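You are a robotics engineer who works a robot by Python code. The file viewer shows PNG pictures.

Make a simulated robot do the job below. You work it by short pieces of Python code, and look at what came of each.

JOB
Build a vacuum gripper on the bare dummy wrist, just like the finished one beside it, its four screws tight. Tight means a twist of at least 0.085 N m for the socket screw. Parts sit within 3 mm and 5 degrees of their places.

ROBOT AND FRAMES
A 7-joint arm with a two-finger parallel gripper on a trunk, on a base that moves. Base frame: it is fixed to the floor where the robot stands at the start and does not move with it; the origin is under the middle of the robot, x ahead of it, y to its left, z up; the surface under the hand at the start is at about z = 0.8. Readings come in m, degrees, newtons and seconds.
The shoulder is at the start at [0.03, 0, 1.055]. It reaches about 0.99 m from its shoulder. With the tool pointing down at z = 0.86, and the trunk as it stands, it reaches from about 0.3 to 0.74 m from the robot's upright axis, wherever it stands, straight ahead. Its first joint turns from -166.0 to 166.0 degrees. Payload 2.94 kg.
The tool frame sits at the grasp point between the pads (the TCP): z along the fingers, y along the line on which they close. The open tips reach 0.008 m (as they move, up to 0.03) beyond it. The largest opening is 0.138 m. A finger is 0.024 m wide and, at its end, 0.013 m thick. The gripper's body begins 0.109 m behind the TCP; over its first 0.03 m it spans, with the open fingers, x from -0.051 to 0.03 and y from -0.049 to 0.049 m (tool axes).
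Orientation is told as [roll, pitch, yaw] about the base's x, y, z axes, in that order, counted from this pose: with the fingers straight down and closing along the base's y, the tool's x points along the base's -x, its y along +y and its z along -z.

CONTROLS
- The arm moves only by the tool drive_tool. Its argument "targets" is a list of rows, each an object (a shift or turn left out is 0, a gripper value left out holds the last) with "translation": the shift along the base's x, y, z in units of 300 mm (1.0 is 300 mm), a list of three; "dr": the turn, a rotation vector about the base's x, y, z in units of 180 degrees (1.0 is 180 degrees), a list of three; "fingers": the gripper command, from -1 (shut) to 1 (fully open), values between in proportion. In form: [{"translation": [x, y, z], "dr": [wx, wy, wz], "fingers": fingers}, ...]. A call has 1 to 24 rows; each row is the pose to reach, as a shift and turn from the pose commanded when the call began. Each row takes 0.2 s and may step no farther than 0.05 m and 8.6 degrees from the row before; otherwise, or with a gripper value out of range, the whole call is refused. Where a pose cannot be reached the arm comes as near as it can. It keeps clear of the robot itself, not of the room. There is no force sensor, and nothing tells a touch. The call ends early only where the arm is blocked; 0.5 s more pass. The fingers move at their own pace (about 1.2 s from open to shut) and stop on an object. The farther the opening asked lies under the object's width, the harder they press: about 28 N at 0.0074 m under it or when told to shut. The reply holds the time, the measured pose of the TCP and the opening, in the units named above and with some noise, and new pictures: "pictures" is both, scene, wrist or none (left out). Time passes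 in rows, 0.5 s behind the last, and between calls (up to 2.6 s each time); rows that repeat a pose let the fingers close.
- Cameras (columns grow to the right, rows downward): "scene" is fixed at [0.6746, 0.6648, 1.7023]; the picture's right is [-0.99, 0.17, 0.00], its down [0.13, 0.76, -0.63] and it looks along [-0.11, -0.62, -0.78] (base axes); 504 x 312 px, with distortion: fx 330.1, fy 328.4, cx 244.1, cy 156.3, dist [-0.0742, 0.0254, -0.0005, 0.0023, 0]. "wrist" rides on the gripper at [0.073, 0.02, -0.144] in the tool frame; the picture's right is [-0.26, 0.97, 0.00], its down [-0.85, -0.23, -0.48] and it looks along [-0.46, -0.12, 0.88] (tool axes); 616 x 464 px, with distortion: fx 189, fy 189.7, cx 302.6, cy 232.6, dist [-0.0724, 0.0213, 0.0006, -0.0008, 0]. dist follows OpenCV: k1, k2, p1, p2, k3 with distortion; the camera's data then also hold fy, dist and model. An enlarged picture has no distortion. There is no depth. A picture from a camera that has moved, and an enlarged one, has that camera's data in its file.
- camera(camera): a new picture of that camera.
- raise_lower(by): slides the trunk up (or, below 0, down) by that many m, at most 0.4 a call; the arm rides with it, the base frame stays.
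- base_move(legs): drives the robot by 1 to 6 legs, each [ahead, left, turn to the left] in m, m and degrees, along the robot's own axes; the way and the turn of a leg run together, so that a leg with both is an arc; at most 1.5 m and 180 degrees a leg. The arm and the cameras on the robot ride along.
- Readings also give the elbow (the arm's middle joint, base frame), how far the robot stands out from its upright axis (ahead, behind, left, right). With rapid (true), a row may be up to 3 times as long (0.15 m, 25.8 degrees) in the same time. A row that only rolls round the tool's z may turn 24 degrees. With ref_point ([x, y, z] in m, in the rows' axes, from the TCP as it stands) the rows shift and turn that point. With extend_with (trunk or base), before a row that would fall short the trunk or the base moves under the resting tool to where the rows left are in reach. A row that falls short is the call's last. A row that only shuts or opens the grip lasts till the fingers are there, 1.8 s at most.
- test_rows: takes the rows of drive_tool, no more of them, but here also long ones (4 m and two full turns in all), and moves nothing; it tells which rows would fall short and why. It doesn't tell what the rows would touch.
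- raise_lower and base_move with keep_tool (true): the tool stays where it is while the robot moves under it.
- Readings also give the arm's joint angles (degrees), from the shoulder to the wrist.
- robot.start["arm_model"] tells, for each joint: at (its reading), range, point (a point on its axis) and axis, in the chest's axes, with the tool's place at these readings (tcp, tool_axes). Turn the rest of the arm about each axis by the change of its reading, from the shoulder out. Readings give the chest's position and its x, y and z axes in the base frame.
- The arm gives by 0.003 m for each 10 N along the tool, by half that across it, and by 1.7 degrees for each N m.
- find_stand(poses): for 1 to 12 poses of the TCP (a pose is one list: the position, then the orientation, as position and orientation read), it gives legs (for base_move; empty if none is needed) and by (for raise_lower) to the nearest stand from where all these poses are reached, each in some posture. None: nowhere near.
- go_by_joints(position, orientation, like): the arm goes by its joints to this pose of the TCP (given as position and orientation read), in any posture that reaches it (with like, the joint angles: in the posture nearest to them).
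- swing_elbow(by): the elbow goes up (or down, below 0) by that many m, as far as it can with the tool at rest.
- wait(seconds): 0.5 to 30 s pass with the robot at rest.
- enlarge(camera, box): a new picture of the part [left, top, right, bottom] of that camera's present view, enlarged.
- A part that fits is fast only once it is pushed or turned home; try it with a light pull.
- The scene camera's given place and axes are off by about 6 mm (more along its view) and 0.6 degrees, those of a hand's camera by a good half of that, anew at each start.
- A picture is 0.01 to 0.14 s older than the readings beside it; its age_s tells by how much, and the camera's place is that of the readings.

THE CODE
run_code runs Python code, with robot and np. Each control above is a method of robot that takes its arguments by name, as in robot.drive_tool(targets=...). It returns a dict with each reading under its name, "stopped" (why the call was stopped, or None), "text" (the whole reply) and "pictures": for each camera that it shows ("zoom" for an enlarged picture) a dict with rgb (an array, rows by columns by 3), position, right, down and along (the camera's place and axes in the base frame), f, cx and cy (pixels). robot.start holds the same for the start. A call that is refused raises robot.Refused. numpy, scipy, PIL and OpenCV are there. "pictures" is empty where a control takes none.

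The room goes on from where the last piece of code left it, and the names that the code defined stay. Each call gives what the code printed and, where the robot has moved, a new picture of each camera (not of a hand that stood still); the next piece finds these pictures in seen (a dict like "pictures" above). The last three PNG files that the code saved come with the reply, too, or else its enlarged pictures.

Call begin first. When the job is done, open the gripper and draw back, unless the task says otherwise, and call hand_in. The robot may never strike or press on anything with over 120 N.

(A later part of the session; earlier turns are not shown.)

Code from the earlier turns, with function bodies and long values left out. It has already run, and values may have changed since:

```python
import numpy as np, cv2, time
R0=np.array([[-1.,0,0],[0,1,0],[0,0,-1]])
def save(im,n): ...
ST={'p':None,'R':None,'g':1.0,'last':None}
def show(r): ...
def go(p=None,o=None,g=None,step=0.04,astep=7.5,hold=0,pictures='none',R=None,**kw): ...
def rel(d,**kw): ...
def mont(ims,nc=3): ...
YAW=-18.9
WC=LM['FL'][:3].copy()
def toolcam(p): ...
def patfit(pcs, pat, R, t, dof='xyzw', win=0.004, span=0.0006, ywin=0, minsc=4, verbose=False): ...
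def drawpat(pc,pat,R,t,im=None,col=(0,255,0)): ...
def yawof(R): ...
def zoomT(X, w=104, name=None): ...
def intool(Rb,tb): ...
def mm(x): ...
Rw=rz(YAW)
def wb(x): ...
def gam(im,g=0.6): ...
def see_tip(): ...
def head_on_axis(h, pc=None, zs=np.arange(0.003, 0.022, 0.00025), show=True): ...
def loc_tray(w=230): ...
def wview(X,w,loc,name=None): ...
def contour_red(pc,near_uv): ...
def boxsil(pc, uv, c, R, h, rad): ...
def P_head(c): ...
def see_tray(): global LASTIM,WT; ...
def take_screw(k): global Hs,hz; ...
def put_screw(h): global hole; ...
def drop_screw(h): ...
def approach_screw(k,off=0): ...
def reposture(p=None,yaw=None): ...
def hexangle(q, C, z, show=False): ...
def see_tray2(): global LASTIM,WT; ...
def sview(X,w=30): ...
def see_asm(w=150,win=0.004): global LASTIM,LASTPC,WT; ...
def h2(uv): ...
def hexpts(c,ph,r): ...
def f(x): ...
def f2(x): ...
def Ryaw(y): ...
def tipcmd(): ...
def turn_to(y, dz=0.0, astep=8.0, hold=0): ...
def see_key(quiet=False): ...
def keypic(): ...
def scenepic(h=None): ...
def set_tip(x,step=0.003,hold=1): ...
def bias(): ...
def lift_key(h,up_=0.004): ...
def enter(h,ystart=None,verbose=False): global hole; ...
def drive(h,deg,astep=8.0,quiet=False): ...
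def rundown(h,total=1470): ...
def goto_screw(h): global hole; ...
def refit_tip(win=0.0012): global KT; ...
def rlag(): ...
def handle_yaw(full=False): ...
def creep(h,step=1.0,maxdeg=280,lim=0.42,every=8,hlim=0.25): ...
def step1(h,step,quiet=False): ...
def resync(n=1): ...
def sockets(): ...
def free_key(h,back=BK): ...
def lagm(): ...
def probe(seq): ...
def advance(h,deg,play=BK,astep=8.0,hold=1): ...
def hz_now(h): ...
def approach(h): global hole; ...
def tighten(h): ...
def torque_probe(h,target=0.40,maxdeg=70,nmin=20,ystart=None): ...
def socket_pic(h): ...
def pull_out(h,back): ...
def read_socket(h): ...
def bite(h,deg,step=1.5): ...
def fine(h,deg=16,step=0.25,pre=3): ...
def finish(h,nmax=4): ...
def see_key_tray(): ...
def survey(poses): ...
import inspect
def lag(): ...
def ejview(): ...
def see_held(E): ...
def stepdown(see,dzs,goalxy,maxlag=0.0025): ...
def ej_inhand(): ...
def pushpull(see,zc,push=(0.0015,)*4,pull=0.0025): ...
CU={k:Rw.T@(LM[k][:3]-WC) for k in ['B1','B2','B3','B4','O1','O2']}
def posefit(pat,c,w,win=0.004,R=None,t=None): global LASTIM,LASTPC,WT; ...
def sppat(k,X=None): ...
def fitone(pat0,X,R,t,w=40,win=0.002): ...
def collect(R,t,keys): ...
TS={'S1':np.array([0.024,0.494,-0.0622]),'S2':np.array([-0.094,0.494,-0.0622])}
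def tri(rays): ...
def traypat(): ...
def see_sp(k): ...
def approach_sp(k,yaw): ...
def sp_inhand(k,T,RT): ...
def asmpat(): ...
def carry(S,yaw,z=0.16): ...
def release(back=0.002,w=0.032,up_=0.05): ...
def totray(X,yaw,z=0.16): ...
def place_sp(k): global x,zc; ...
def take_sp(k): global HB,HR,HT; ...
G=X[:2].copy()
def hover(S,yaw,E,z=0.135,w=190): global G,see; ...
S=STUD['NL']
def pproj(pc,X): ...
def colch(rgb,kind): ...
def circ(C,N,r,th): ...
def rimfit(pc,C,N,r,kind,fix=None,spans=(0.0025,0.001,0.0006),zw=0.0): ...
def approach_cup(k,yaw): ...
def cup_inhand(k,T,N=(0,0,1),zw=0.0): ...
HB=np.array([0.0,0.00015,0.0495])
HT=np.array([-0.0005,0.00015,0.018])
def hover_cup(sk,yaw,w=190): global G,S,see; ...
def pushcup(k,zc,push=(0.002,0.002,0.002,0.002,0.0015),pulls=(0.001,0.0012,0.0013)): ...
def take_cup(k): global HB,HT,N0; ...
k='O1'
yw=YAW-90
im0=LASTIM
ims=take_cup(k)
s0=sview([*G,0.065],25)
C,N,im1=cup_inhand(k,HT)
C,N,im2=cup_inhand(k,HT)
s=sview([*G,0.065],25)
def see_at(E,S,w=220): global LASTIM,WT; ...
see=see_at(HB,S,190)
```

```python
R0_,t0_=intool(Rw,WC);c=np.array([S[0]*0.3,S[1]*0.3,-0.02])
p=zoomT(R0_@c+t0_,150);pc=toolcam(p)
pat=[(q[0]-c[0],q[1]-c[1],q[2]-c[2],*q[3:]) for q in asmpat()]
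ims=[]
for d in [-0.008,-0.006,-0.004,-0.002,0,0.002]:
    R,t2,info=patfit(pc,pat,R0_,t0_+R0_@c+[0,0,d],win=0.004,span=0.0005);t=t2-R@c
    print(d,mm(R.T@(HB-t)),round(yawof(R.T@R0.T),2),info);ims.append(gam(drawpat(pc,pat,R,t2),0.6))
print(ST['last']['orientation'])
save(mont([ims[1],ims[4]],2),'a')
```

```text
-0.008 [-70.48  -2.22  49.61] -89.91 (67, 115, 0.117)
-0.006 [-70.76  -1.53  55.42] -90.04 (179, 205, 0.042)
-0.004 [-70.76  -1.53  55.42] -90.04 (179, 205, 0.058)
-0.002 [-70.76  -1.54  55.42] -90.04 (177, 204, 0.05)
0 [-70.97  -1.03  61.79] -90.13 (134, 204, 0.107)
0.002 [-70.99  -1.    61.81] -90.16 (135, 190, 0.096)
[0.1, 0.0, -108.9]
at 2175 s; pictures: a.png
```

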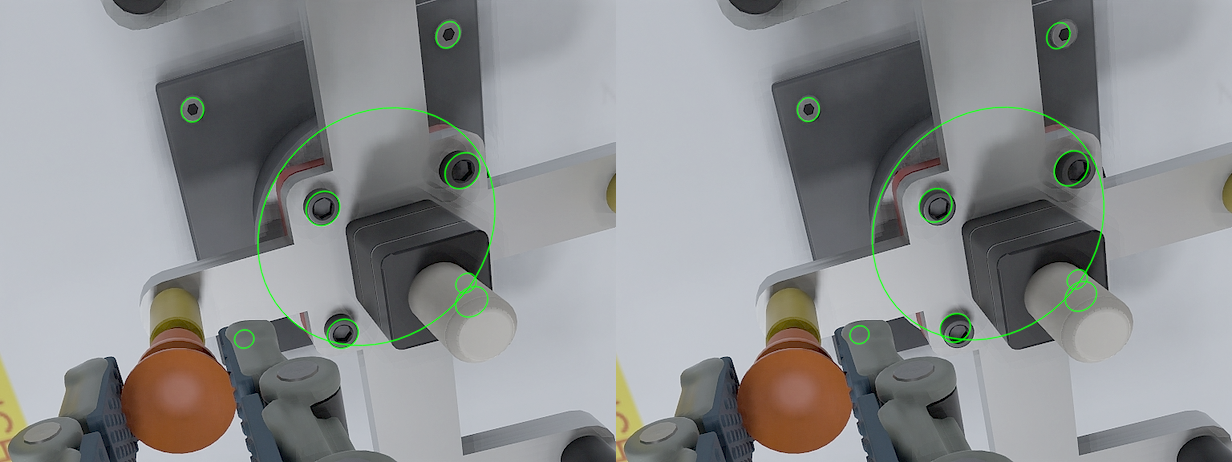

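```python
def posefit(pat,c,w,win=0.004,R=None,t=None,starts=(0,-0.003,0.003,-0.006,0.006)):
    global LASTIM,LASTPC,WT
    c=np.array(c,float)
    if R is None: R,t=intool(Rw,WC)
    p=zoomT(R@c+t,w);pc=toolcam(p);LASTPC=pc
    pat=[(q[0]-c[0],q[1]-c[1],q[2]-c[2],*q[3:]) for q in pat]
    best=None
    for i,d in enumerate(starts):
        if i==3 and best and best[2][2]<0.085: break
        try: o=patfit(pc,pat,R,t+R@c+[0,0,d],win=win,span=0.0005)
        except RuntimeError: continue
        if best is None or o[2][0]>best[2][0]: best=o
    R,t2,info=best
    LASTIM=gam(drawpat(pc,pat,R,t2),0.7);t=t2-R@c
    WT=(R,t);return R,t,info
def see_at(E,S,w=220):
    def f():
        R,t,info=posefit(asmpat(),[S[0]*0.3,S[1]*0.3,-0.02],w)
        x=R.T@(E-t);print('held pt',mm(x),'yaw',round(yawof(R.T@R0.T),2),info)
        return R.T,x
    return f
see=see_at(HB,S,170)
x,zc=stepdown(see,[0.002],G,maxlag=0.002)
x,zc,z0,ims=pushcup(k,zc)
s=sview([*G,0.065],25)
save(mont(ims+[gam(s['rgb'],0.7)],3),'a')
```

```text
held pt [-70.76  -1.53  55.42] yaw -90.03 (170, 200, 0.06)
held pt [-70.63  -1.54  52.3 ] yaw -89.92 (153, 200, 0.06)
   cmd z 53.42 lag -1.12
held pt [-70.39  -1.46  50.05] yaw -89.99 (175, 203, 0.058)
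   cmd z 51.42 lag -1.37
   rim in tool [ 0.32  0.12 17.4 ] tilt [0.03 0.51] (150, 172, 0.044)
held pt [-70.53  -1.41  49.07] yaw -90.08 (169, 197, 0.061)
   cmd z 49.42 lag -0.35
   rim in tool [ 0.31  0.13 17.42] tilt [-0.01  0.49] (149, 171, 0.044)
held pt [-70.65  -1.47  49.01] yaw -90.04 (171, 206, 0.057)
   cmd z 47.42 lag 1.59
   rim in tool [ 0.32  0.13 17.39] tilt [-0.    0.52] (149, 169, 0.043)
held pt [-70.66  -1.39  49.1 ] yaw -90.07 (180, 209, 0.053)
   cmd z 45.42 lag 3.68
   rim in tool [ 0.31  0.12 17.43] tilt [-0.05  0.51] (148, 167, 0.044)
held pt [-70.58  -1.47  49.  ] yaw -90.03 (179, 214, 0.041)
   cmd z 43.92 lag 5.08
   rim in tool [ 0.34  0.12 17.33] tilt [0.03 0.44] (151, 171, 0.046)
held pt [-70.55  -1.39  49.07] yaw -90.08 (171, 200, 0.042)
   cmd z 49.0 lag 0.07
held pt [-70.61  -1.42  49.05] yaw -90.06 (179, 216, 0.042)
   cmd z 50.0 lag -0.95
held pt [-70.53  -1.42  49.04] yaw -90.08 (176, 200, 0.043)
   cmd z 51.2 lag -2.16
held pt [-70.52  -1.43  49.04] yaw -90.09 (178, 201, 0.044)
   cmd z 52.5 lag -3.46
   rim in tool [ 0.35  0.14 17.29] tilt [0.13 0.34] (152, 173, 0.045)
rose 0.04 slip [ 0.01  0.02 -0.04]
at 2180 s; pictures: scene, wrist, a.png
```

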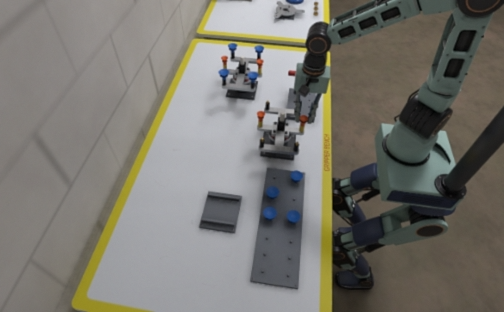

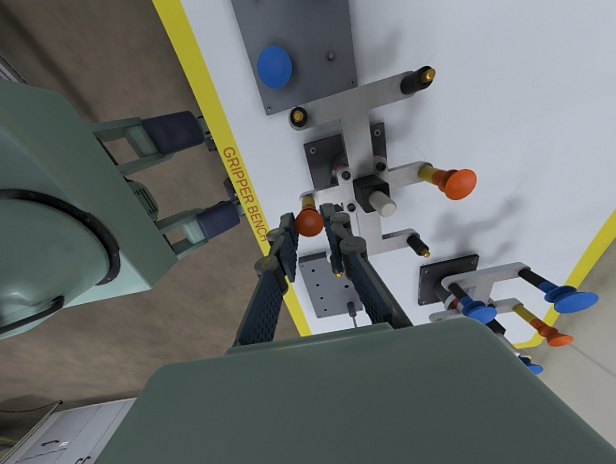

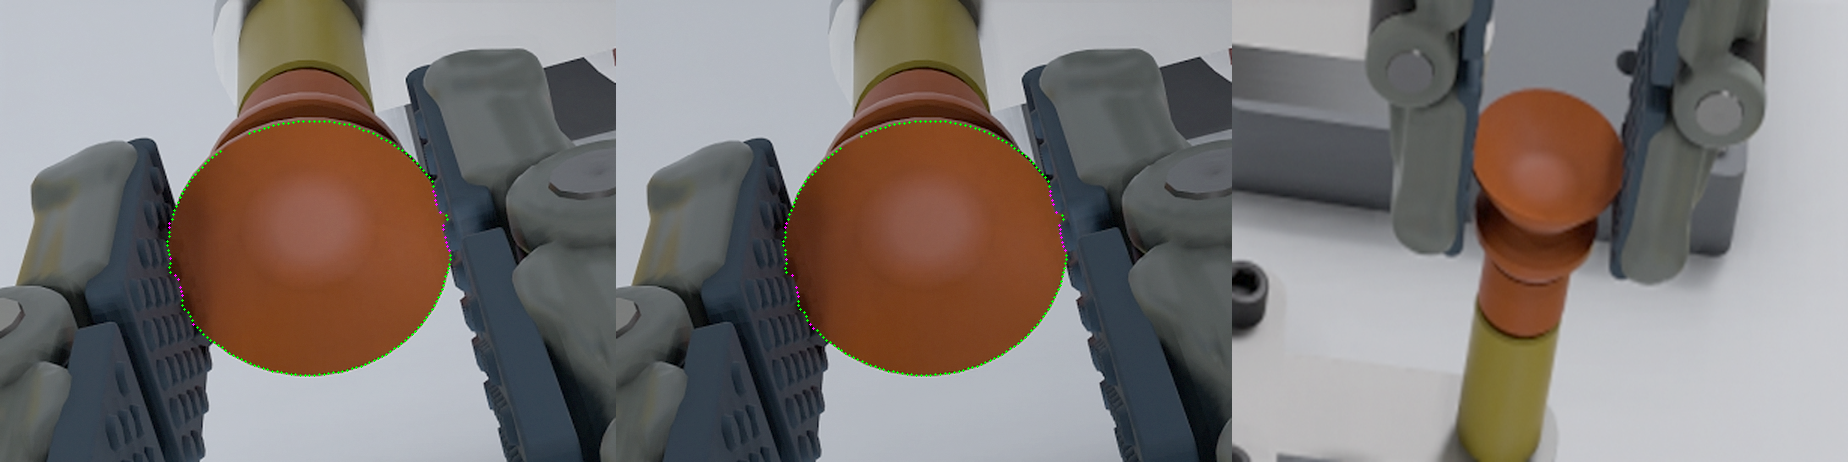

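```python
release(back=zc-z0,w=0.044,up_=0.05)
go(wb([-0.04,0.0,0.22]));r=go([0.46,-0.06,1.16],[0,0,YAW]);show(r)
reposture([0.50,0.05,1.16]);show(ST['last'])
```

```text
pos [ 0.4606 -0.0625  1.1603] ori [-0.4, 0.2, -18.7] open 0.0438 q [-38.1, 12.4, -46.8, 81.6, 8.7, 90.0, -8.8] stop None
pos [0.5001 0.0504 1.1604] ori [0.1, -0.1, -18.9] open 0.0438 q [-16.4, 11.5, -2.0, 78.8, 0.4, 89.6, 14.0] stop None
pos [0.5001 0.0504 1.1604] ori [0.1, -0.1, -18.9] open 0.0438 q [-16.4, 11.5, -2.0, 78.8, 0.4, 89.6, 14.0] stop None
at 2189 s; pictures: scene, wrist
```

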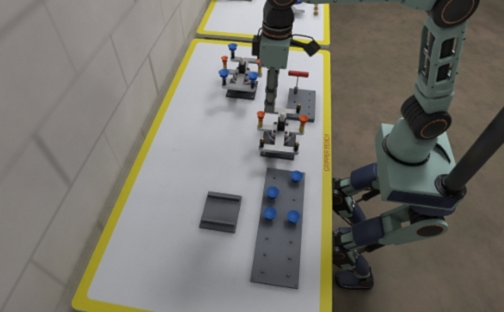

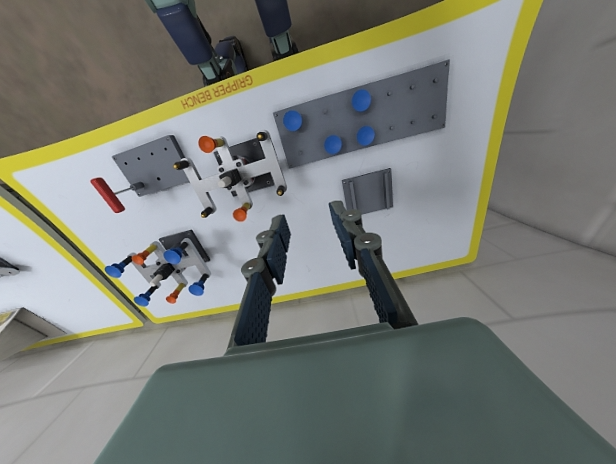

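```python
k='B1';yw=YAW-90
go(wb([CU[k][0],CU[k][1]+0.02,0.17]),[0,0,yw]);resync()
approach_cup(k,yw);im0=LASTIM
ims=take_cup(k)
save(mont([im0]+ims,2),'a')
```

```text
tcp [-71.94 149.06  19.78] yaw -89.74 (177, 177, 0.039)
tcp [-69.72 148.64  11.58] yaw -89.74 (168, 173, 0.038)
tcp [-70.13 150.08  12.52] yaw -89.78 (167, 175, 0.039)
tcp [-70.12 150.07  12.5 ] yaw -89.78 (170, 175, 0.022)
tcp [-70.96 149.14 -13.82] yaw -89.75 (153, 157, 0.021)
tcp [-70.01 150.4  -13.69] yaw -89.78 (154, 159, 0.039)
True
tcp [-70.   150.39 -13.7 ] yaw -89.78 (155, 159, 0.02)
expected [-0.3  -0.1  17.46] down [ 0.2 -0.2]
   rim in tool [-0.53 -0.07 17.88] tilt [-0.71 -0.63] (156, 176, 0.043)
pos [0.4015 0.0838 0.8557] ori [0.2, -0.2, -108.7] open 0.0394 q [-21.4, 14.6, -2.4, 129.9, 0.6, 35.3, 107.9] stop None
   rim in tool [-0.39  0.23 17.69] tilt [-0.88 -1.19] (118, 169, 0.058)
[-1.08 -1.98  0.83]
[-2.26 -1.32  1.23]
[-2.16 -1.61  1.63]
   rim in tool [-0.58  0.14 17.99] tilt [-0.61 -0.75] (126, 170, 0.05)
top [-0.3   0.14 17.46] bottom [-0.18  0.03 49.25] opening 0.0394
at 2202 s; pictures: scene, wrist, a.png
```

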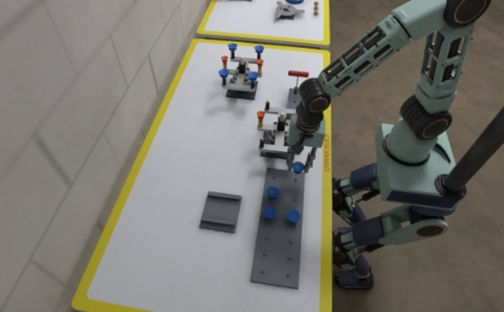

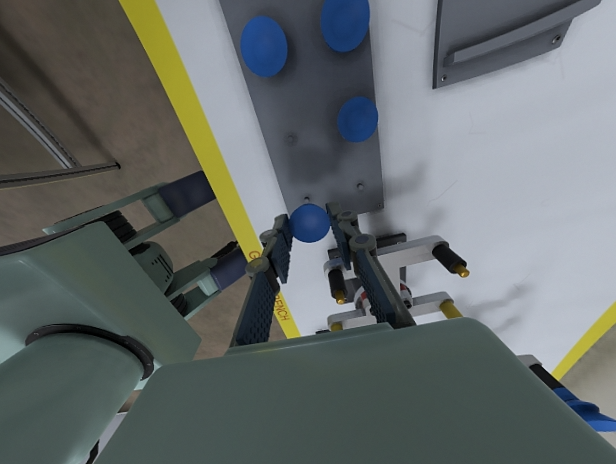

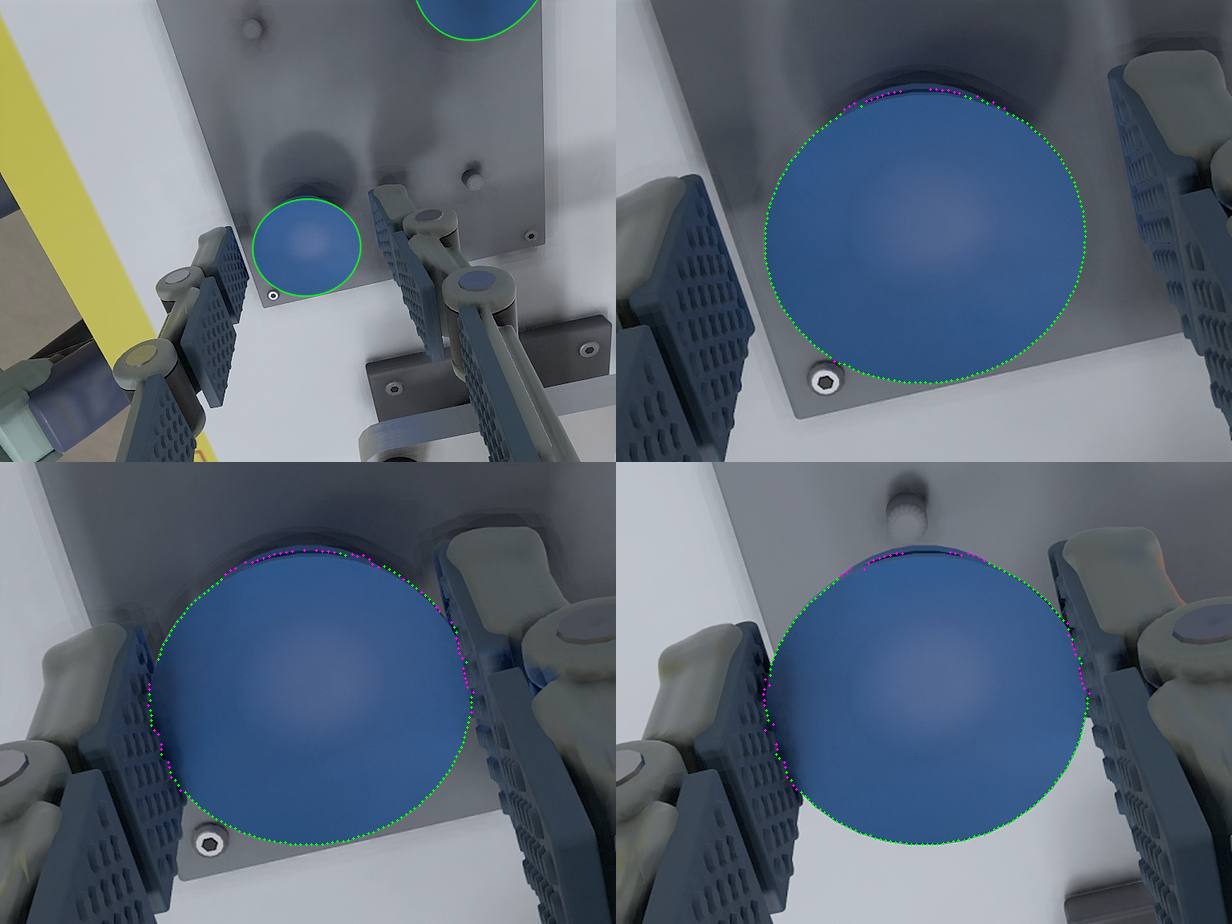

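```python
def fit_cup(k,sk,yaw):
    global x,zc,z0
    hover_cup(sk,yaw);show(ST['last'])
    s0=sview([*G,0.065],25)
    Ca,Na,im1=cup_inhand(k,HT)
    x,zc=stepdown(see,[0.003,0.002,0.002,0.002,0.002],G,maxlag=0.002)
    Cb,Nb,im2=cup_inhand(k,HT);im0=LASTIM
    s1=sview([*G,0.065],25)
    ims=[im0,im2,gam(s0['rgb'],0.7),gam(s1['rgb'],0.7)]
    if x[2]>0.056 or np.linalg.norm(Cb-Ca)>0.001 or np.degrees(np.linalg.norm(Nb-Na))>2.5:
        print('NOT ENTERED');return False,ims
    x,zc,z0,i2=pushcup(k,zc,push=(0.002,0.002,0.002,0.002,0.0015,0.001),pulls=(0.001,0.0015,0.0015))
    s=sview([*G,0.065],25)
    good=(x[2]-z0<0.0005) and abs(z0-0.0493)<0.0012
    print('good',good)
    return good,ims+[i2[1],gam(s['rgb'],0.7)]
good,ims=fit_cup(k,'FR',YAW-90)
save(mont(ims,3),'a')
```

```text
pos [ 0.4406 -0.1856  1.0456] ori [-0.1, 0.0, -109.1] open 0.0394 q [-3.3, 17.8, -23.4, 90.6, 7.2, 73.1, 68.5] stop None
held pt [ 58.2  -87.87  84.55] yaw -90.2 (249, 351, 0.1)
held pt [ 56.98 -90.29  69.77] yaw -90.16 (231, 344, 0.097)
held pt [ 55.76 -88.94  63.93] yaw -90.16 (256, 340, 0.092)
held pt [ 55.81 -88.8   64.18] yaw -90.14 (235, 323, 0.084)
held pt [ 56.77 -88.77  64.12] yaw -90.14 (253, 332, 0.09)
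held pt [ 56.8  -88.74  64.01] yaw -90.18 (240, 333, 0.102)
held pt [ 56.36 -89.98  63.85] yaw -90.18 (230, 340, 0.101)
held pt [ 56.23 -88.93  63.7 ] yaw -90.18 (242, 330, 0.094)
True
pos [ 0.4428 -0.1822  0.9814] ori [-0.1, -0.1, -109.1] open 0.0394 q [-3.3, 20.7, -22.6, 97.3, 8.6, 63.7, 67.9] stop None
   rim in tool [-0.47  0.11 17.86] tilt [-0.88 -0.53] (127, 176, 0.052)
held pt [ 56.23 -88.93  63.7 ] yaw -90.18 (239, 334, 0.096)
held pt [ 56.26 -88.81  60.74] yaw -90.16 (245, 332, 0.086)
   cmd z 60.7 lag 0.05
held pt [ 56.51 -89.89  58.53] yaw -90.17 (259, 332, 0.092)
   cmd z 58.7 lag -0.17
held pt [ 56.54 -89.66  58.02] yaw -90.17 (277, 327, 0.062)
   cmd z 56.7 lag 1.32
held pt [ 56.45 -88.96  55.52] yaw -90.19 (265, 315, 0.062)
   cmd z 54.7 lag 0.82
held pt [ 56.57 -89.02  53.38] yaw -90.15 (227, 318, 0.094)
   cmd z 52.7 lag 0.69
   rim in tool [-0.48  0.11 17.88] tilt [-0.9  -0.54] (129, 176, 0.052)
held pt [ 56.58 -88.99  51.23] yaw -90.14 (218, 303, 0.087)
   cmd z 50.7 lag 0.54
   rim in tool [-0.44  0.12 17.8 ] tilt [-0.82 -0.54] (131, 175, 0.056)
held pt [ 56.41 -89.06  49.9 ] yaw -90.17 (264, 319, 0.063)
   cmd z 48.7 lag 1.21
   rim in tool [-0.46  0.12 17.85] tilt [-0.91 -0.55] (127, 176, 0.05)
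held pt [ 56.56 -89.2   49.39] yaw -90.17 (268, 313, 0.079)
   cmd z 46.7 lag 2.69
   rim in tool [-0.42  0.12 17.75] tilt [-0.79 -0.54] (131, 176, 0.052)
held pt [ 56.56 -89.17  49.36] yaw -90.17 (269, 312, 0.061)
   cmd z 44.7 lag 4.66
   rim in tool [-0.48  0.11 17.88] tilt [-0.96 -0.56] (128, 177, 0.051)
held pt [ 56.65 -89.19  49.38] yaw -90.16 (247, 314, 0.08)
   cmd z 43.2 lag 6.18
   rim in tool [-0.48  0.12 17.89] tilt [-0.97 -0.55] (127, 177, 0.05)
held pt [ 56.6  -89.17  49.54] yaw -90.18 (274, 318, 0.061)
   cmd z 49.38 lag 0.16
held pt [ 56.57 -89.09  49.57] yaw -90.18 (277, 313, 0.056)
   cmd z 50.38 lag -0.81
held pt [ 56.61 -89.09  49.55] yaw -90.16 (264, 308, 0.061)
   cmd z 51.88 lag -2.33
held pt [ 56.73 -88.81  54.87] yaw -90.15 (281, 326, 0.06)
   cmd z 53.38 lag 1.49
   rim in tool [-0.47  0.11 17.84] tilt [-1.17 -0.42] (127, 177, 0.047)
rose 5.49 slip [ 0.01 -0.01 -0.05]
good False
at 2218 s; pictures: scene, wrist, a.png
```

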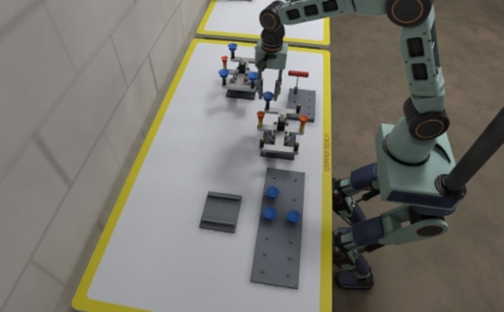

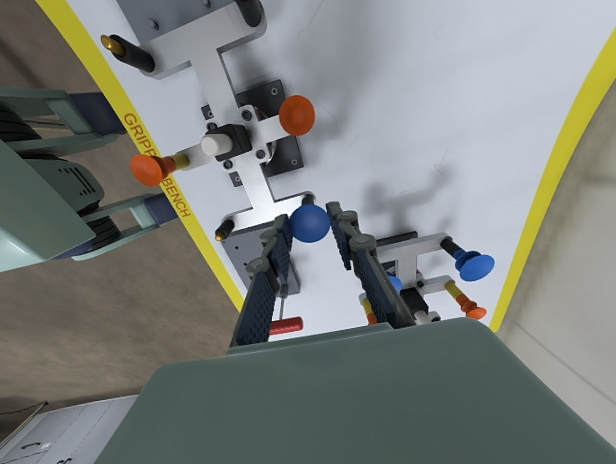

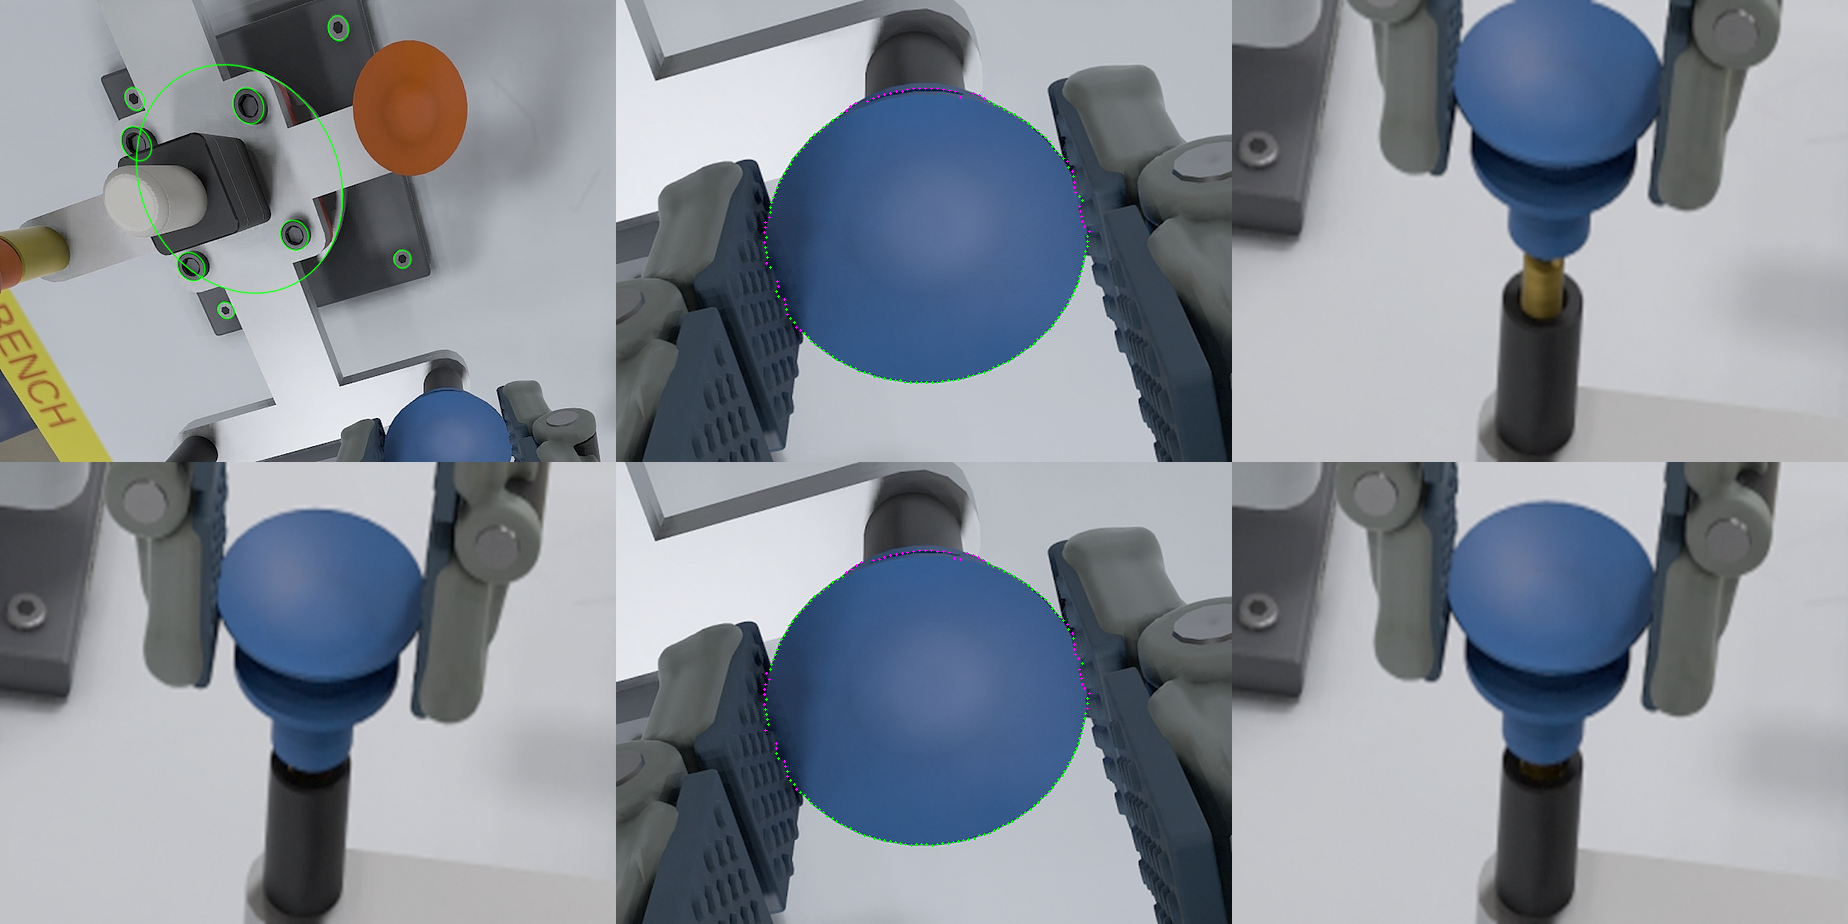

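```python
zc=zc+0.0008   # mean landing offset seen on the way down
x,zc,z0,i2=pushcup(k,zc,push=(0.002,0.002,0.002,0.002,0.0015,0.001),pulls=(0.0012,0.0011))
s=sview([*G,0.065],25)
save(mont(i2+[gam(s['rgb'],0.7)],3),'a')
```

```text
held pt [ 56.62 -88.83  52.27] yaw -90.17 (280, 314, 0.042)
   cmd z 52.18 lag 0.09
   rim in tool [-0.51  0.11 17.91] tilt [-1.24 -0.42] (128, 177, 0.048)
held pt [ 56.74 -88.97  50.77] yaw -90.15 (271, 313, 0.059)
   cmd z 50.18 lag 0.59
   rim in tool [-0.46  0.1  17.8 ] tilt [-1.07 -0.39] (127, 176, 0.043)
held pt [ 56.6  -89.27  49.28] yaw -90.19 (210, 312, 0.105)
   cmd z 48.18 lag 1.1
   rim in tool [-0.43  0.11 17.75] tilt [-0.9  -0.47] (129, 177, 0.049)
held pt [ 56.72 -89.16  49.5 ] yaw -90.16 (242, 311, 0.086)
   cmd z 46.18 lag 3.32
   rim in tool [-0.44  0.1  17.77] tilt [-0.92 -0.49] (127, 176, 0.048)
held pt [ 56.61 -89.2   49.43] yaw -90.19 (265, 312, 0.079)
   cmd z 44.68 lag 4.75
   rim in tool [-0.49  0.1  17.89] tilt [-1.01 -0.5 ] (128, 176, 0.048)
held pt [ 56.65 -89.23  49.41] yaw -90.19 (240, 312, 0.084)
   cmd z 43.68 lag 5.73
   rim in tool [-0.49  0.1  17.88] tilt [-1.01 -0.53] (129, 177, 0.048)
held pt [ 56.54 -89.06  49.66] yaw -90.18 (284, 316, 0.041)
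   cmd z 49.41 lag 0.25
held pt [ 56.51 -89.11  49.57] yaw -90.16 (271, 309, 0.059)
   cmd z 50.61 lag -1.04
held pt [ 56.49 -89.07  49.6 ] yaw -90.16 (279, 314, 0.059)
   cmd z 51.71 lag -2.11
   rim in tool [-0.44  0.11 17.78] tilt [-0.89 -0.51] (131, 176, 0.052)
rose 0.19 slip [ 0.04  0.01 -0.1 ]
at 2223 s; pictures: scene, wrist, a.png
```

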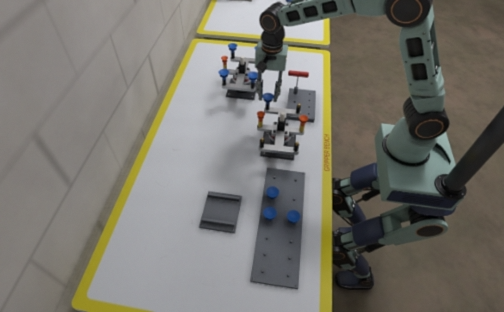

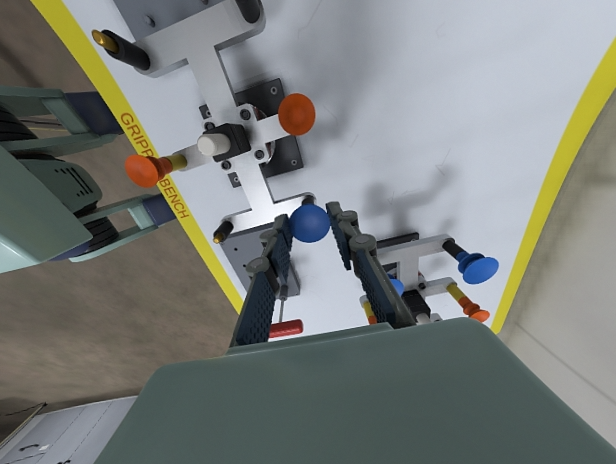

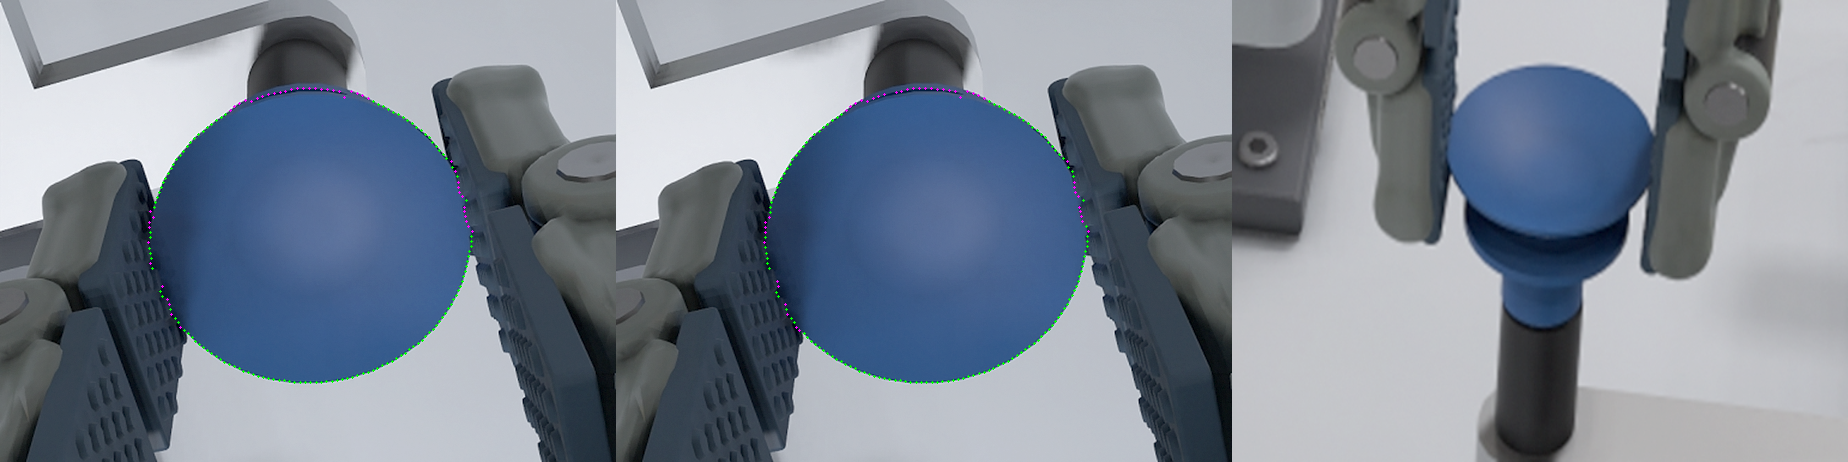

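```python
def finish_cup(w):
    rel([0,0,-(zc-z0)-0.002],step=0.004,hold=1,quiet=True);_,x=see()
    release(back=-0.002,w=w,up_=0.05)
finish_cup(0.056)
k='B3';yw=YAW-90
totray(CU[k],yw,z=0.175)
approach_cup(k,yw);im0=LASTIM
ims=take_cup(k)
save(mont([im0]+ims,2),'a')
```

```text
held pt [ 56.52 -89.06  49.59] yaw -90.16 (278, 313, 0.041)
pos [0.448  0.2306 1.0431] ori [0.2, -0.3, -109.1] open 0.0561 q [-39.0, 8.5, 0.3, 101.7, -0.4, 69.8, 129.1] stop None
tcp [-66.14 295.75  18.66] yaw -90.12 (215, 224, 0.04)
tcp [-70.1  300.63  11.91] yaw -90.07 (253, 260, 0.038)
tcp [-70.09 300.63  11.9 ] yaw -90.07 (254, 260, 0.04)
tcp [-69.89 300.92 -13.94] yaw -90.09 (249, 262, 0.041)
tcp [-70.06 300.99 -13.67] yaw -90.09 (252, 262, 0.04)
tcp [-69.95 300.04 -13.63] yaw -90.08 (250, 261, 0.04)
True
tcp [-69.95 300.04 -13.61] yaw -90.07 (250, 260, 0.04)
expected [ 0.13 -0.17 17.52] down [ 0.2 -0.2]
   rim in tool [-0.17 -0.13 18.08] tilt [-0.59 -0.39] (157, 170, 0.04)
pos [0.4501 0.2252 0.8553] ori [0.2, -0.2, -109.1] open 0.0398 q [-40.5, 23.2, -2.4, 116.0, 1.1, 40.8, 127.1] stop None
   rim in tool [-0.11  0.2  18.01] tilt [-0.59 -0.53] (122, 166, 0.052)
[ 5.58 -2.83 -0.21]
[ 3.36 -2.53  0.69]
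[ 5.1  -2.04  1.69]
   rim in tool [-0.05  0.2  17.81] tilt [-0.19 -0.46] (122, 164, 0.05)
top [ 0.13  0.2  17.52] bottom [ 0.24  0.09 49.32] opening 0.0398
at 2239 s; pictures: scene, wrist, a.png
```

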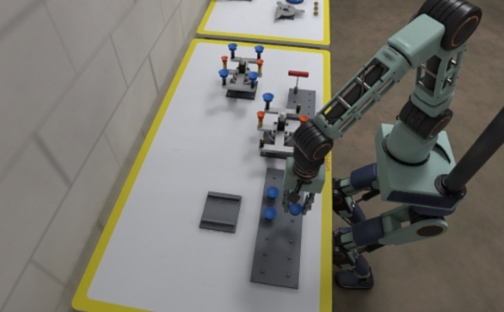

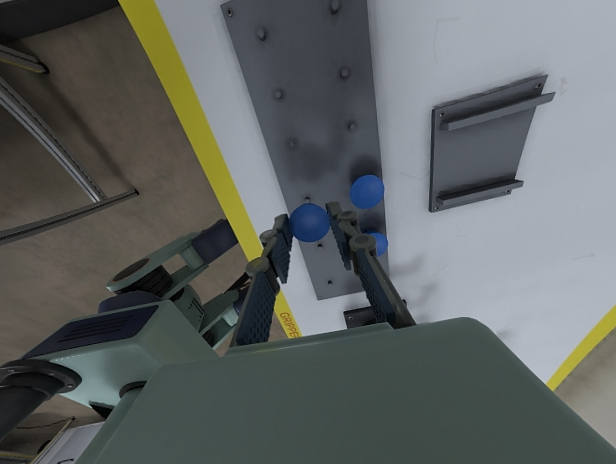

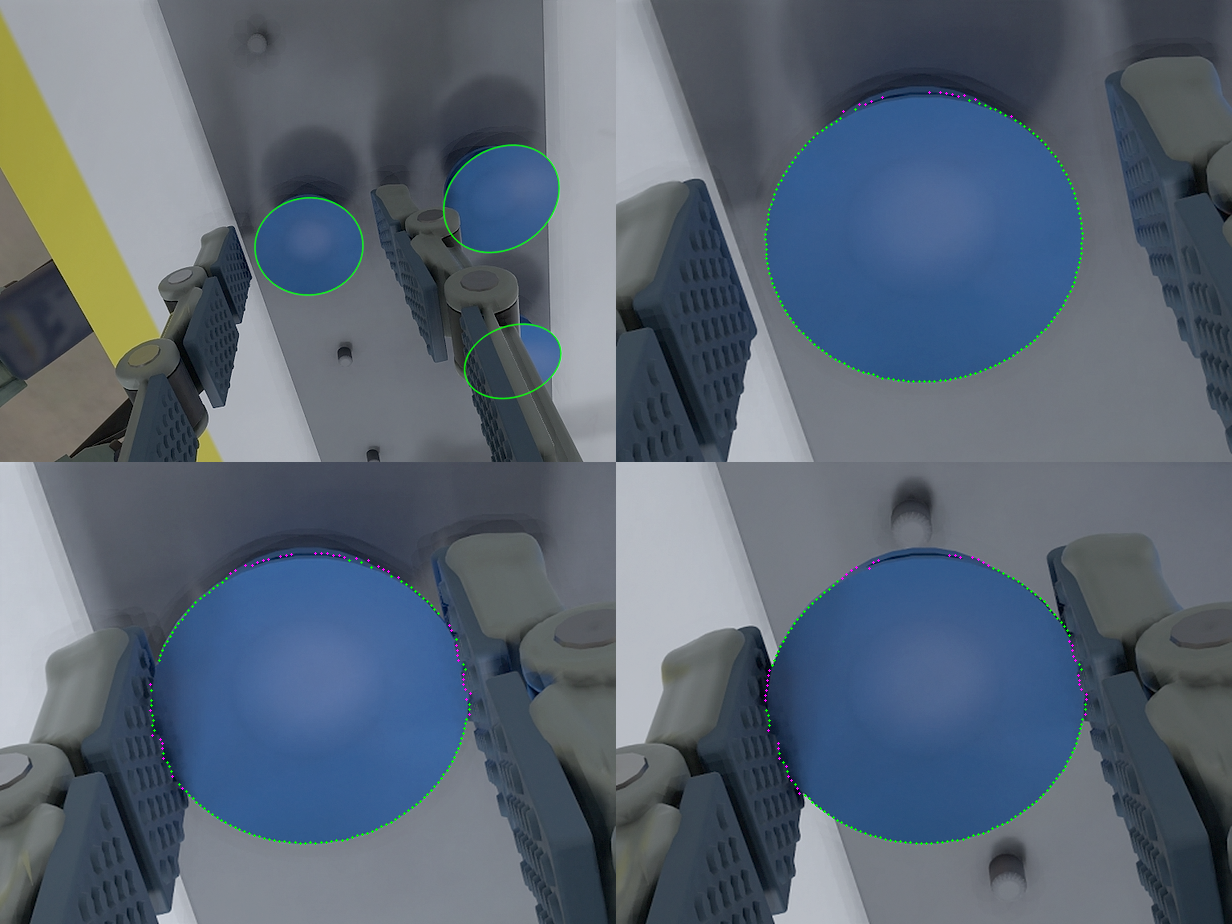

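```python
def stepdown(see,dzs,goalxy,maxlag=0.0025):
    _,x0=see();zc=x0[2];x=x0;lags=[0.0]
    for dz in dzs:
        e=np.array(goalxy)-x[:2]
        e=e*0.5 if np.linalg.norm(e)>0.0003 else e*0
        rel(Rw@[e[0],e[1],-dz],step=0.004,hold=1,quiet=True);zc-=dz
        _,x=see();print('   cmd z',round(zc*1000,2),'lag',round((x[2]-zc)*1000,2))
        if x[2]-zc>maxlag: print('contact');break
        lags.append(x[2]-zc)
    return x,zc+float(np.mean(lags))
def fit_cup(k,sk,yaw):
    global x,zc,z0
    hover_cup(sk,yaw);show(ST['last'])
    s0=sview([*G,0.065],25)
    Ca,Na,im1=cup_inhand(k,HT)
    x,zc=stepdown(see,[0.003,0.002,0.002,0.002,0.002],G,maxlag=0.0025)
    Cb,Nb,im2=cup_inhand(k,HT);im0=LASTIM
    s1=sview([*G,0.065],25)
    ims=[im0,im2,gam(s0['rgb'],0.7),gam(s1['rgb'],0.7)]
    if x[2]>0.056 or np.linalg.norm(Cb-Ca)>0.001 or np.degrees(np.linalg.norm(Nb-Na))>2.5:
        print('NOT ENTERED');return False,ims
    x,zc,z0,i2=pushcup(k,zc,push=(0.002,0.002,0.002,0.002,0.0015,0.001),pulls=(0.0012,0.0012))
    s=sview([*G,0.065],25)
    good=(x[2]-z0<0.0005) and abs(z0-0.0493)<0.0012
    print('good',good)
    return good,ims+[i2[1],gam(s['rgb'],0.7)]
good,ims=fit_cup(k,'NR',YAW-90)
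save(mont(ims,3),'a')
```

```text
pos [ 0.3418 -0.1522  1.0457] ori [0.1, 0.1, -109.0] open 0.0398 q [-9.8, 1.5, -30.1, 109.7, 1.0, 69.0, 69.0] stop None
held pt [-51.97 -93.91  86.9 ] yaw -90.09 (286, 327, 0.04)
held pt [-53.77 -90.51  68.2 ] yaw -90.08 (279, 321, 0.043)
held pt [-53.48 -91.91  63.46] yaw -90.05 (286, 334, 0.059)
held pt [-53.71 -91.15  63.67] yaw -90.07 (265, 321, 0.04)
True
pos [ 0.3392 -0.1486  0.9816] ori [0.1, 0.0, -109.0] open 0.0398 q [-8.9, 4.8, -29.9, 117.6, 2.9, 58.2, 67.2] stop None
   rim in tool [-0.05  0.21 17.72] tilt [ 0.1  -0.42] (131, 171, 0.056)
held pt [-53.7  -91.15  63.67] yaw -90.07 (269, 322, 0.04)
held pt [-52.47 -90.86  61.37] yaw -90.06 (284, 330, 0.041)
   cmd z 60.67 lag 0.7
held pt [-53.4  -90.4   59.45] yaw -90.05 (273, 318, 0.04)
   cmd z 58.67 lag 0.78
held pt [-53.33 -90.59  58.08] yaw -90.05 (268, 318, 0.04)
   cmd z 56.67 lag 1.41
held pt [-53.75 -90.9   56.75] yaw -90.03 (272, 318, 0.04)
   cmd z 54.67 lag 2.08
held pt [-53.55 -91.19  54.42] yaw -90.08 (266, 315, 0.059)
   cmd z 52.67 lag 1.76
   rim in tool [-0.04  0.21 17.78] tilt [-0.11 -0.47] (127, 174, 0.052)
held pt [-53.44 -91.29  52.49] yaw -90.01 (273, 313, 0.04)
   cmd z 51.79 lag 0.7
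   rim in tool [ 0.01  0.21 17.7 ] tilt [-0.07 -0.43] (125, 172, 0.05)
held pt [-53.38 -91.68  50.07] yaw -89.99 (263, 313, 0.06)
   cmd z 49.79 lag 0.28
   rim in tool [ 0.03  0.22 17.57] tilt [ 0.79 -0.46] (127, 166, 0.056)
held pt [-53.5  -91.42  49.17] yaw -90.04 (274, 316, 0.04)
   cmd z 47.79 lag 1.38
   rim in tool [ 0.05  0.21 17.52] tilt [ 0.55 -0.49] (128, 167, 0.056)
held pt [-53.42 -91.44  49.09] yaw -90.02 (271, 308, 0.04)
   cmd z 45.79 lag 3.3
   rim in tool [-0.1   0.2  17.92] tilt [ 0.02 -0.54] (124, 169, 0.053)
held pt [-53.53 -91.41  49.23] yaw -90.02 (267, 309, 0.041)
   cmd z 44.29 lag 4.94
   rim in tool [ 0.    0.21 17.67] tilt [ 0.31 -0.51] (127, 168, 0.054)
held pt [-53.5  -91.32  49.21] yaw -90.03 (267, 307, 0.041)
   cmd z 43.29 lag 5.92
   rim in tool [ 0.03  0.21 17.62] tilt [ 0.18 -0.47] (128, 174, 0.056)
held pt [-53.36 -91.26  49.45] yaw -89.94 (276, 313, 0.06)
   cmd z 49.21 lag 0.24
held pt [-53.45 -91.19  49.58] yaw -89.97 (274, 306, 0.056)
   cmd z 50.41 lag -0.83
held pt [-53.47 -91.16  49.62] yaw -89.98 (263, 303, 0.042)
   cmd z 51.61 lag -1.99
   rim in tool [-0.05  0.22 17.81] tilt [-0.2  -0.52] (125, 174, 0.053)
rose 0.41 slip [-0.07  0.01  0.19]
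good True
at 2254 s; pictures: scene, wrist, a.png
```

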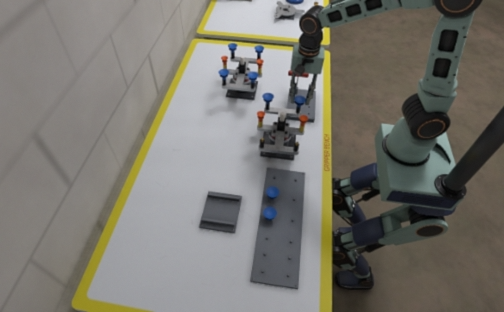

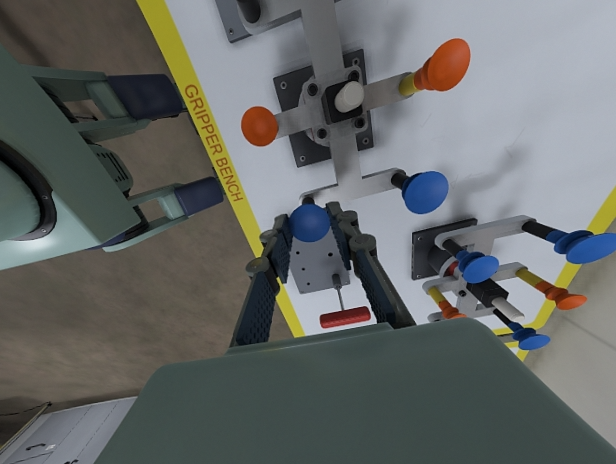

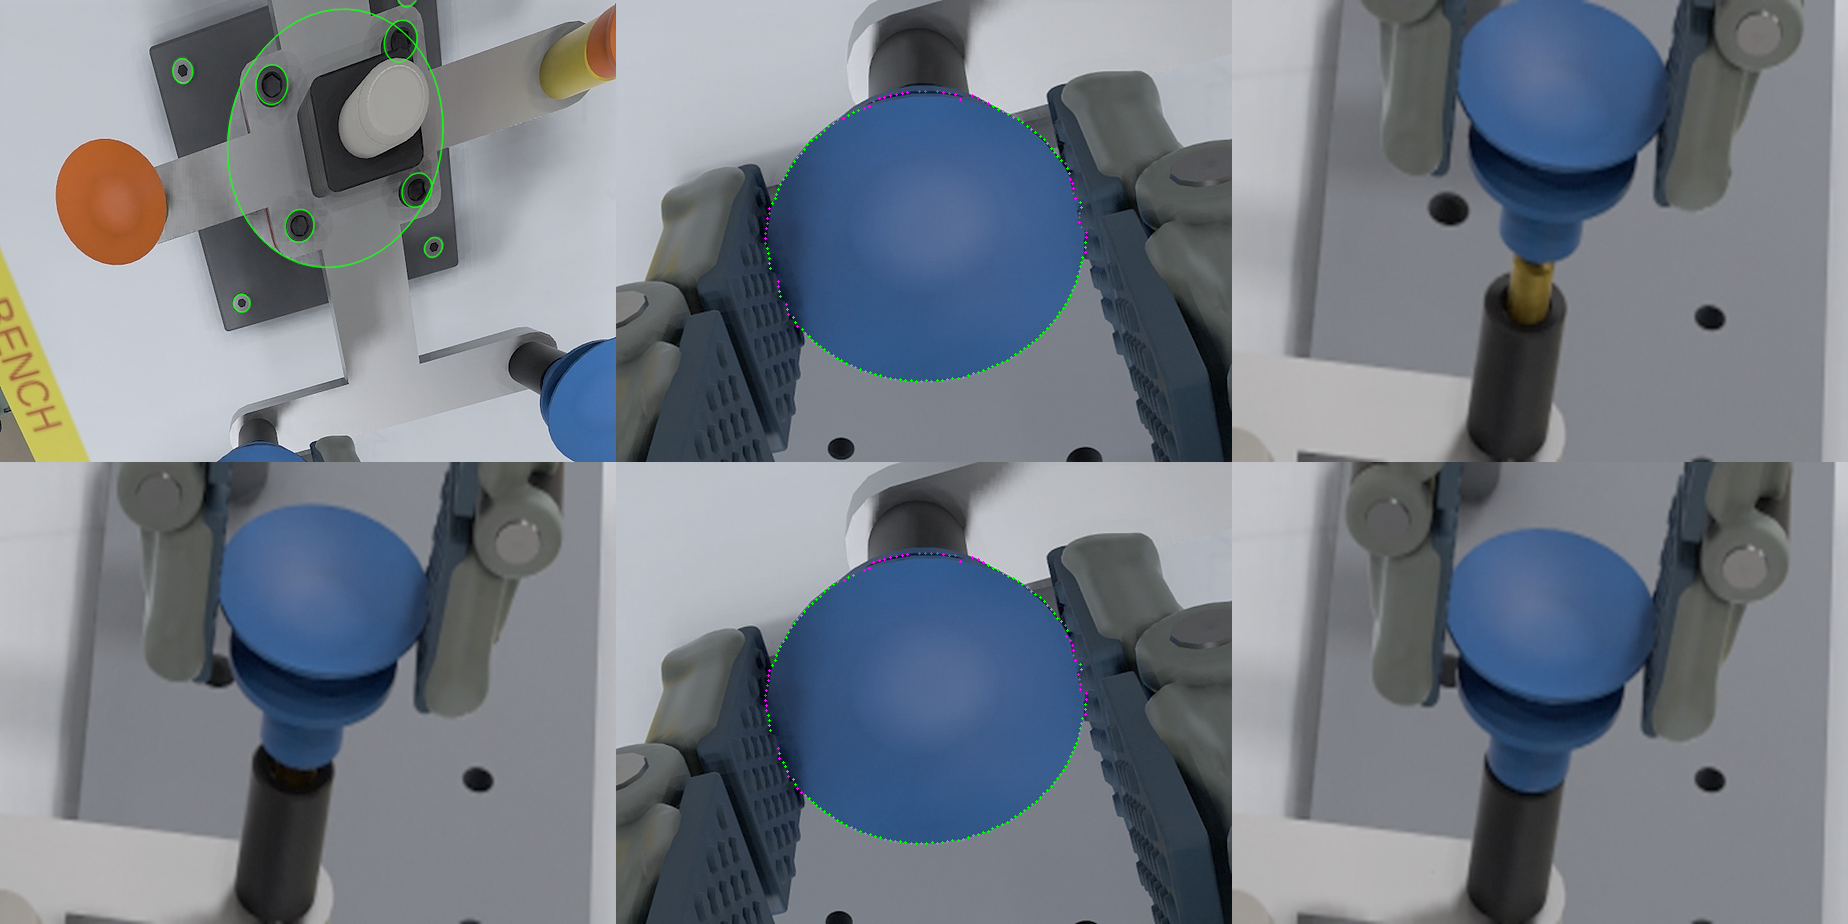

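```python
finish_cup(0.056)
k='B2';yw=YAW+90
p=Rw.T@(ST['p']-WC)
go(wb([p[0],p[1],0.19]));go(wb([0,0.08,0.19]),[0,0,YAW]);go(wb([CU[k][0],CU[k][1],0.175]),[0,0,yw],hold=2);resync();show(ST['last'])
approach_cup(k,yw);im0=LASTIM
ims=take_cup(k)
save(mont([im0]+ims,2),'a')
```

```text
held pt [-53.47 -91.12  49.6 ] yaw -89.99 (268, 311, 0.04)
pos [0.493  0.131  1.0445] ori [0.1, 0.0, 71.1] open 0.0561 q [-28.4, 11.8, -4.0, 97.2, 0.8, 71.1, -66.2] stop None
tcp [ -1.96 224.96  16.81] yaw 90.04 (194, 219, 0.04)
tcp [  0.86 224.8   12.29] yaw 90.03 (195, 220, 0.04)
tcp [  0.82 223.87  12.2 ] yaw 90.06 (193, 218, 0.039)
tcp [  0.68 224.88  12.2 ] yaw 90.04 (191, 211, 0.04)
tcp [  0.69 224.9   12.17] yaw 90.04 (195, 212, 0.041)
tcp [  0.68 225.28 -14.01] yaw 90.07 (179, 199, 0.039)
tcp [  0.62 224.78 -14.01] yaw 90.04 (179, 194, 0.022)
tcp [  0.56 224.73 -12.92] yaw 90.04 (178, 198, 0.04)
tcp [ -0.36 224.62 -12.92] yaw 90.04 (179, 195, 0.04)
True
tcp [ -0.36 224.61 -12.9 ] yaw 90.05 (176, 195, 0.039)
expected [-0.51 -0.36 18.27] down [-0.1 -0.1]
   rim in tool [-0.71 -0.32 18.53] tilt [-0.83 -0.58] (149, 163, 0.046)
pos [0.4922 0.1316 0.8563] ori [0.1, 0.1, 71.0] open 0.0397 q [-28.5, 25.6, -4.1, 111.8, 2.5, 42.8, -67.5] stop None
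   rim in tool [-0.63  0.17 18.43] tilt [-0.92 -0.66] (112, 162, 0.055)
[-0.85 -2.61  0.5 ]
[-0.07 -1.18 -0.6 ]
[-0.79 -1.54 -0.4 ]
   rim in tool [-0.94  0.08 19.13] tilt [-1.76 -0.33] (118, 162, 0.065)
top [-0.51  0.08 18.27] bottom [-0.57  0.03 50.07] opening 0.0397
at 2276 s; pictures: scene, wrist, a.png
```

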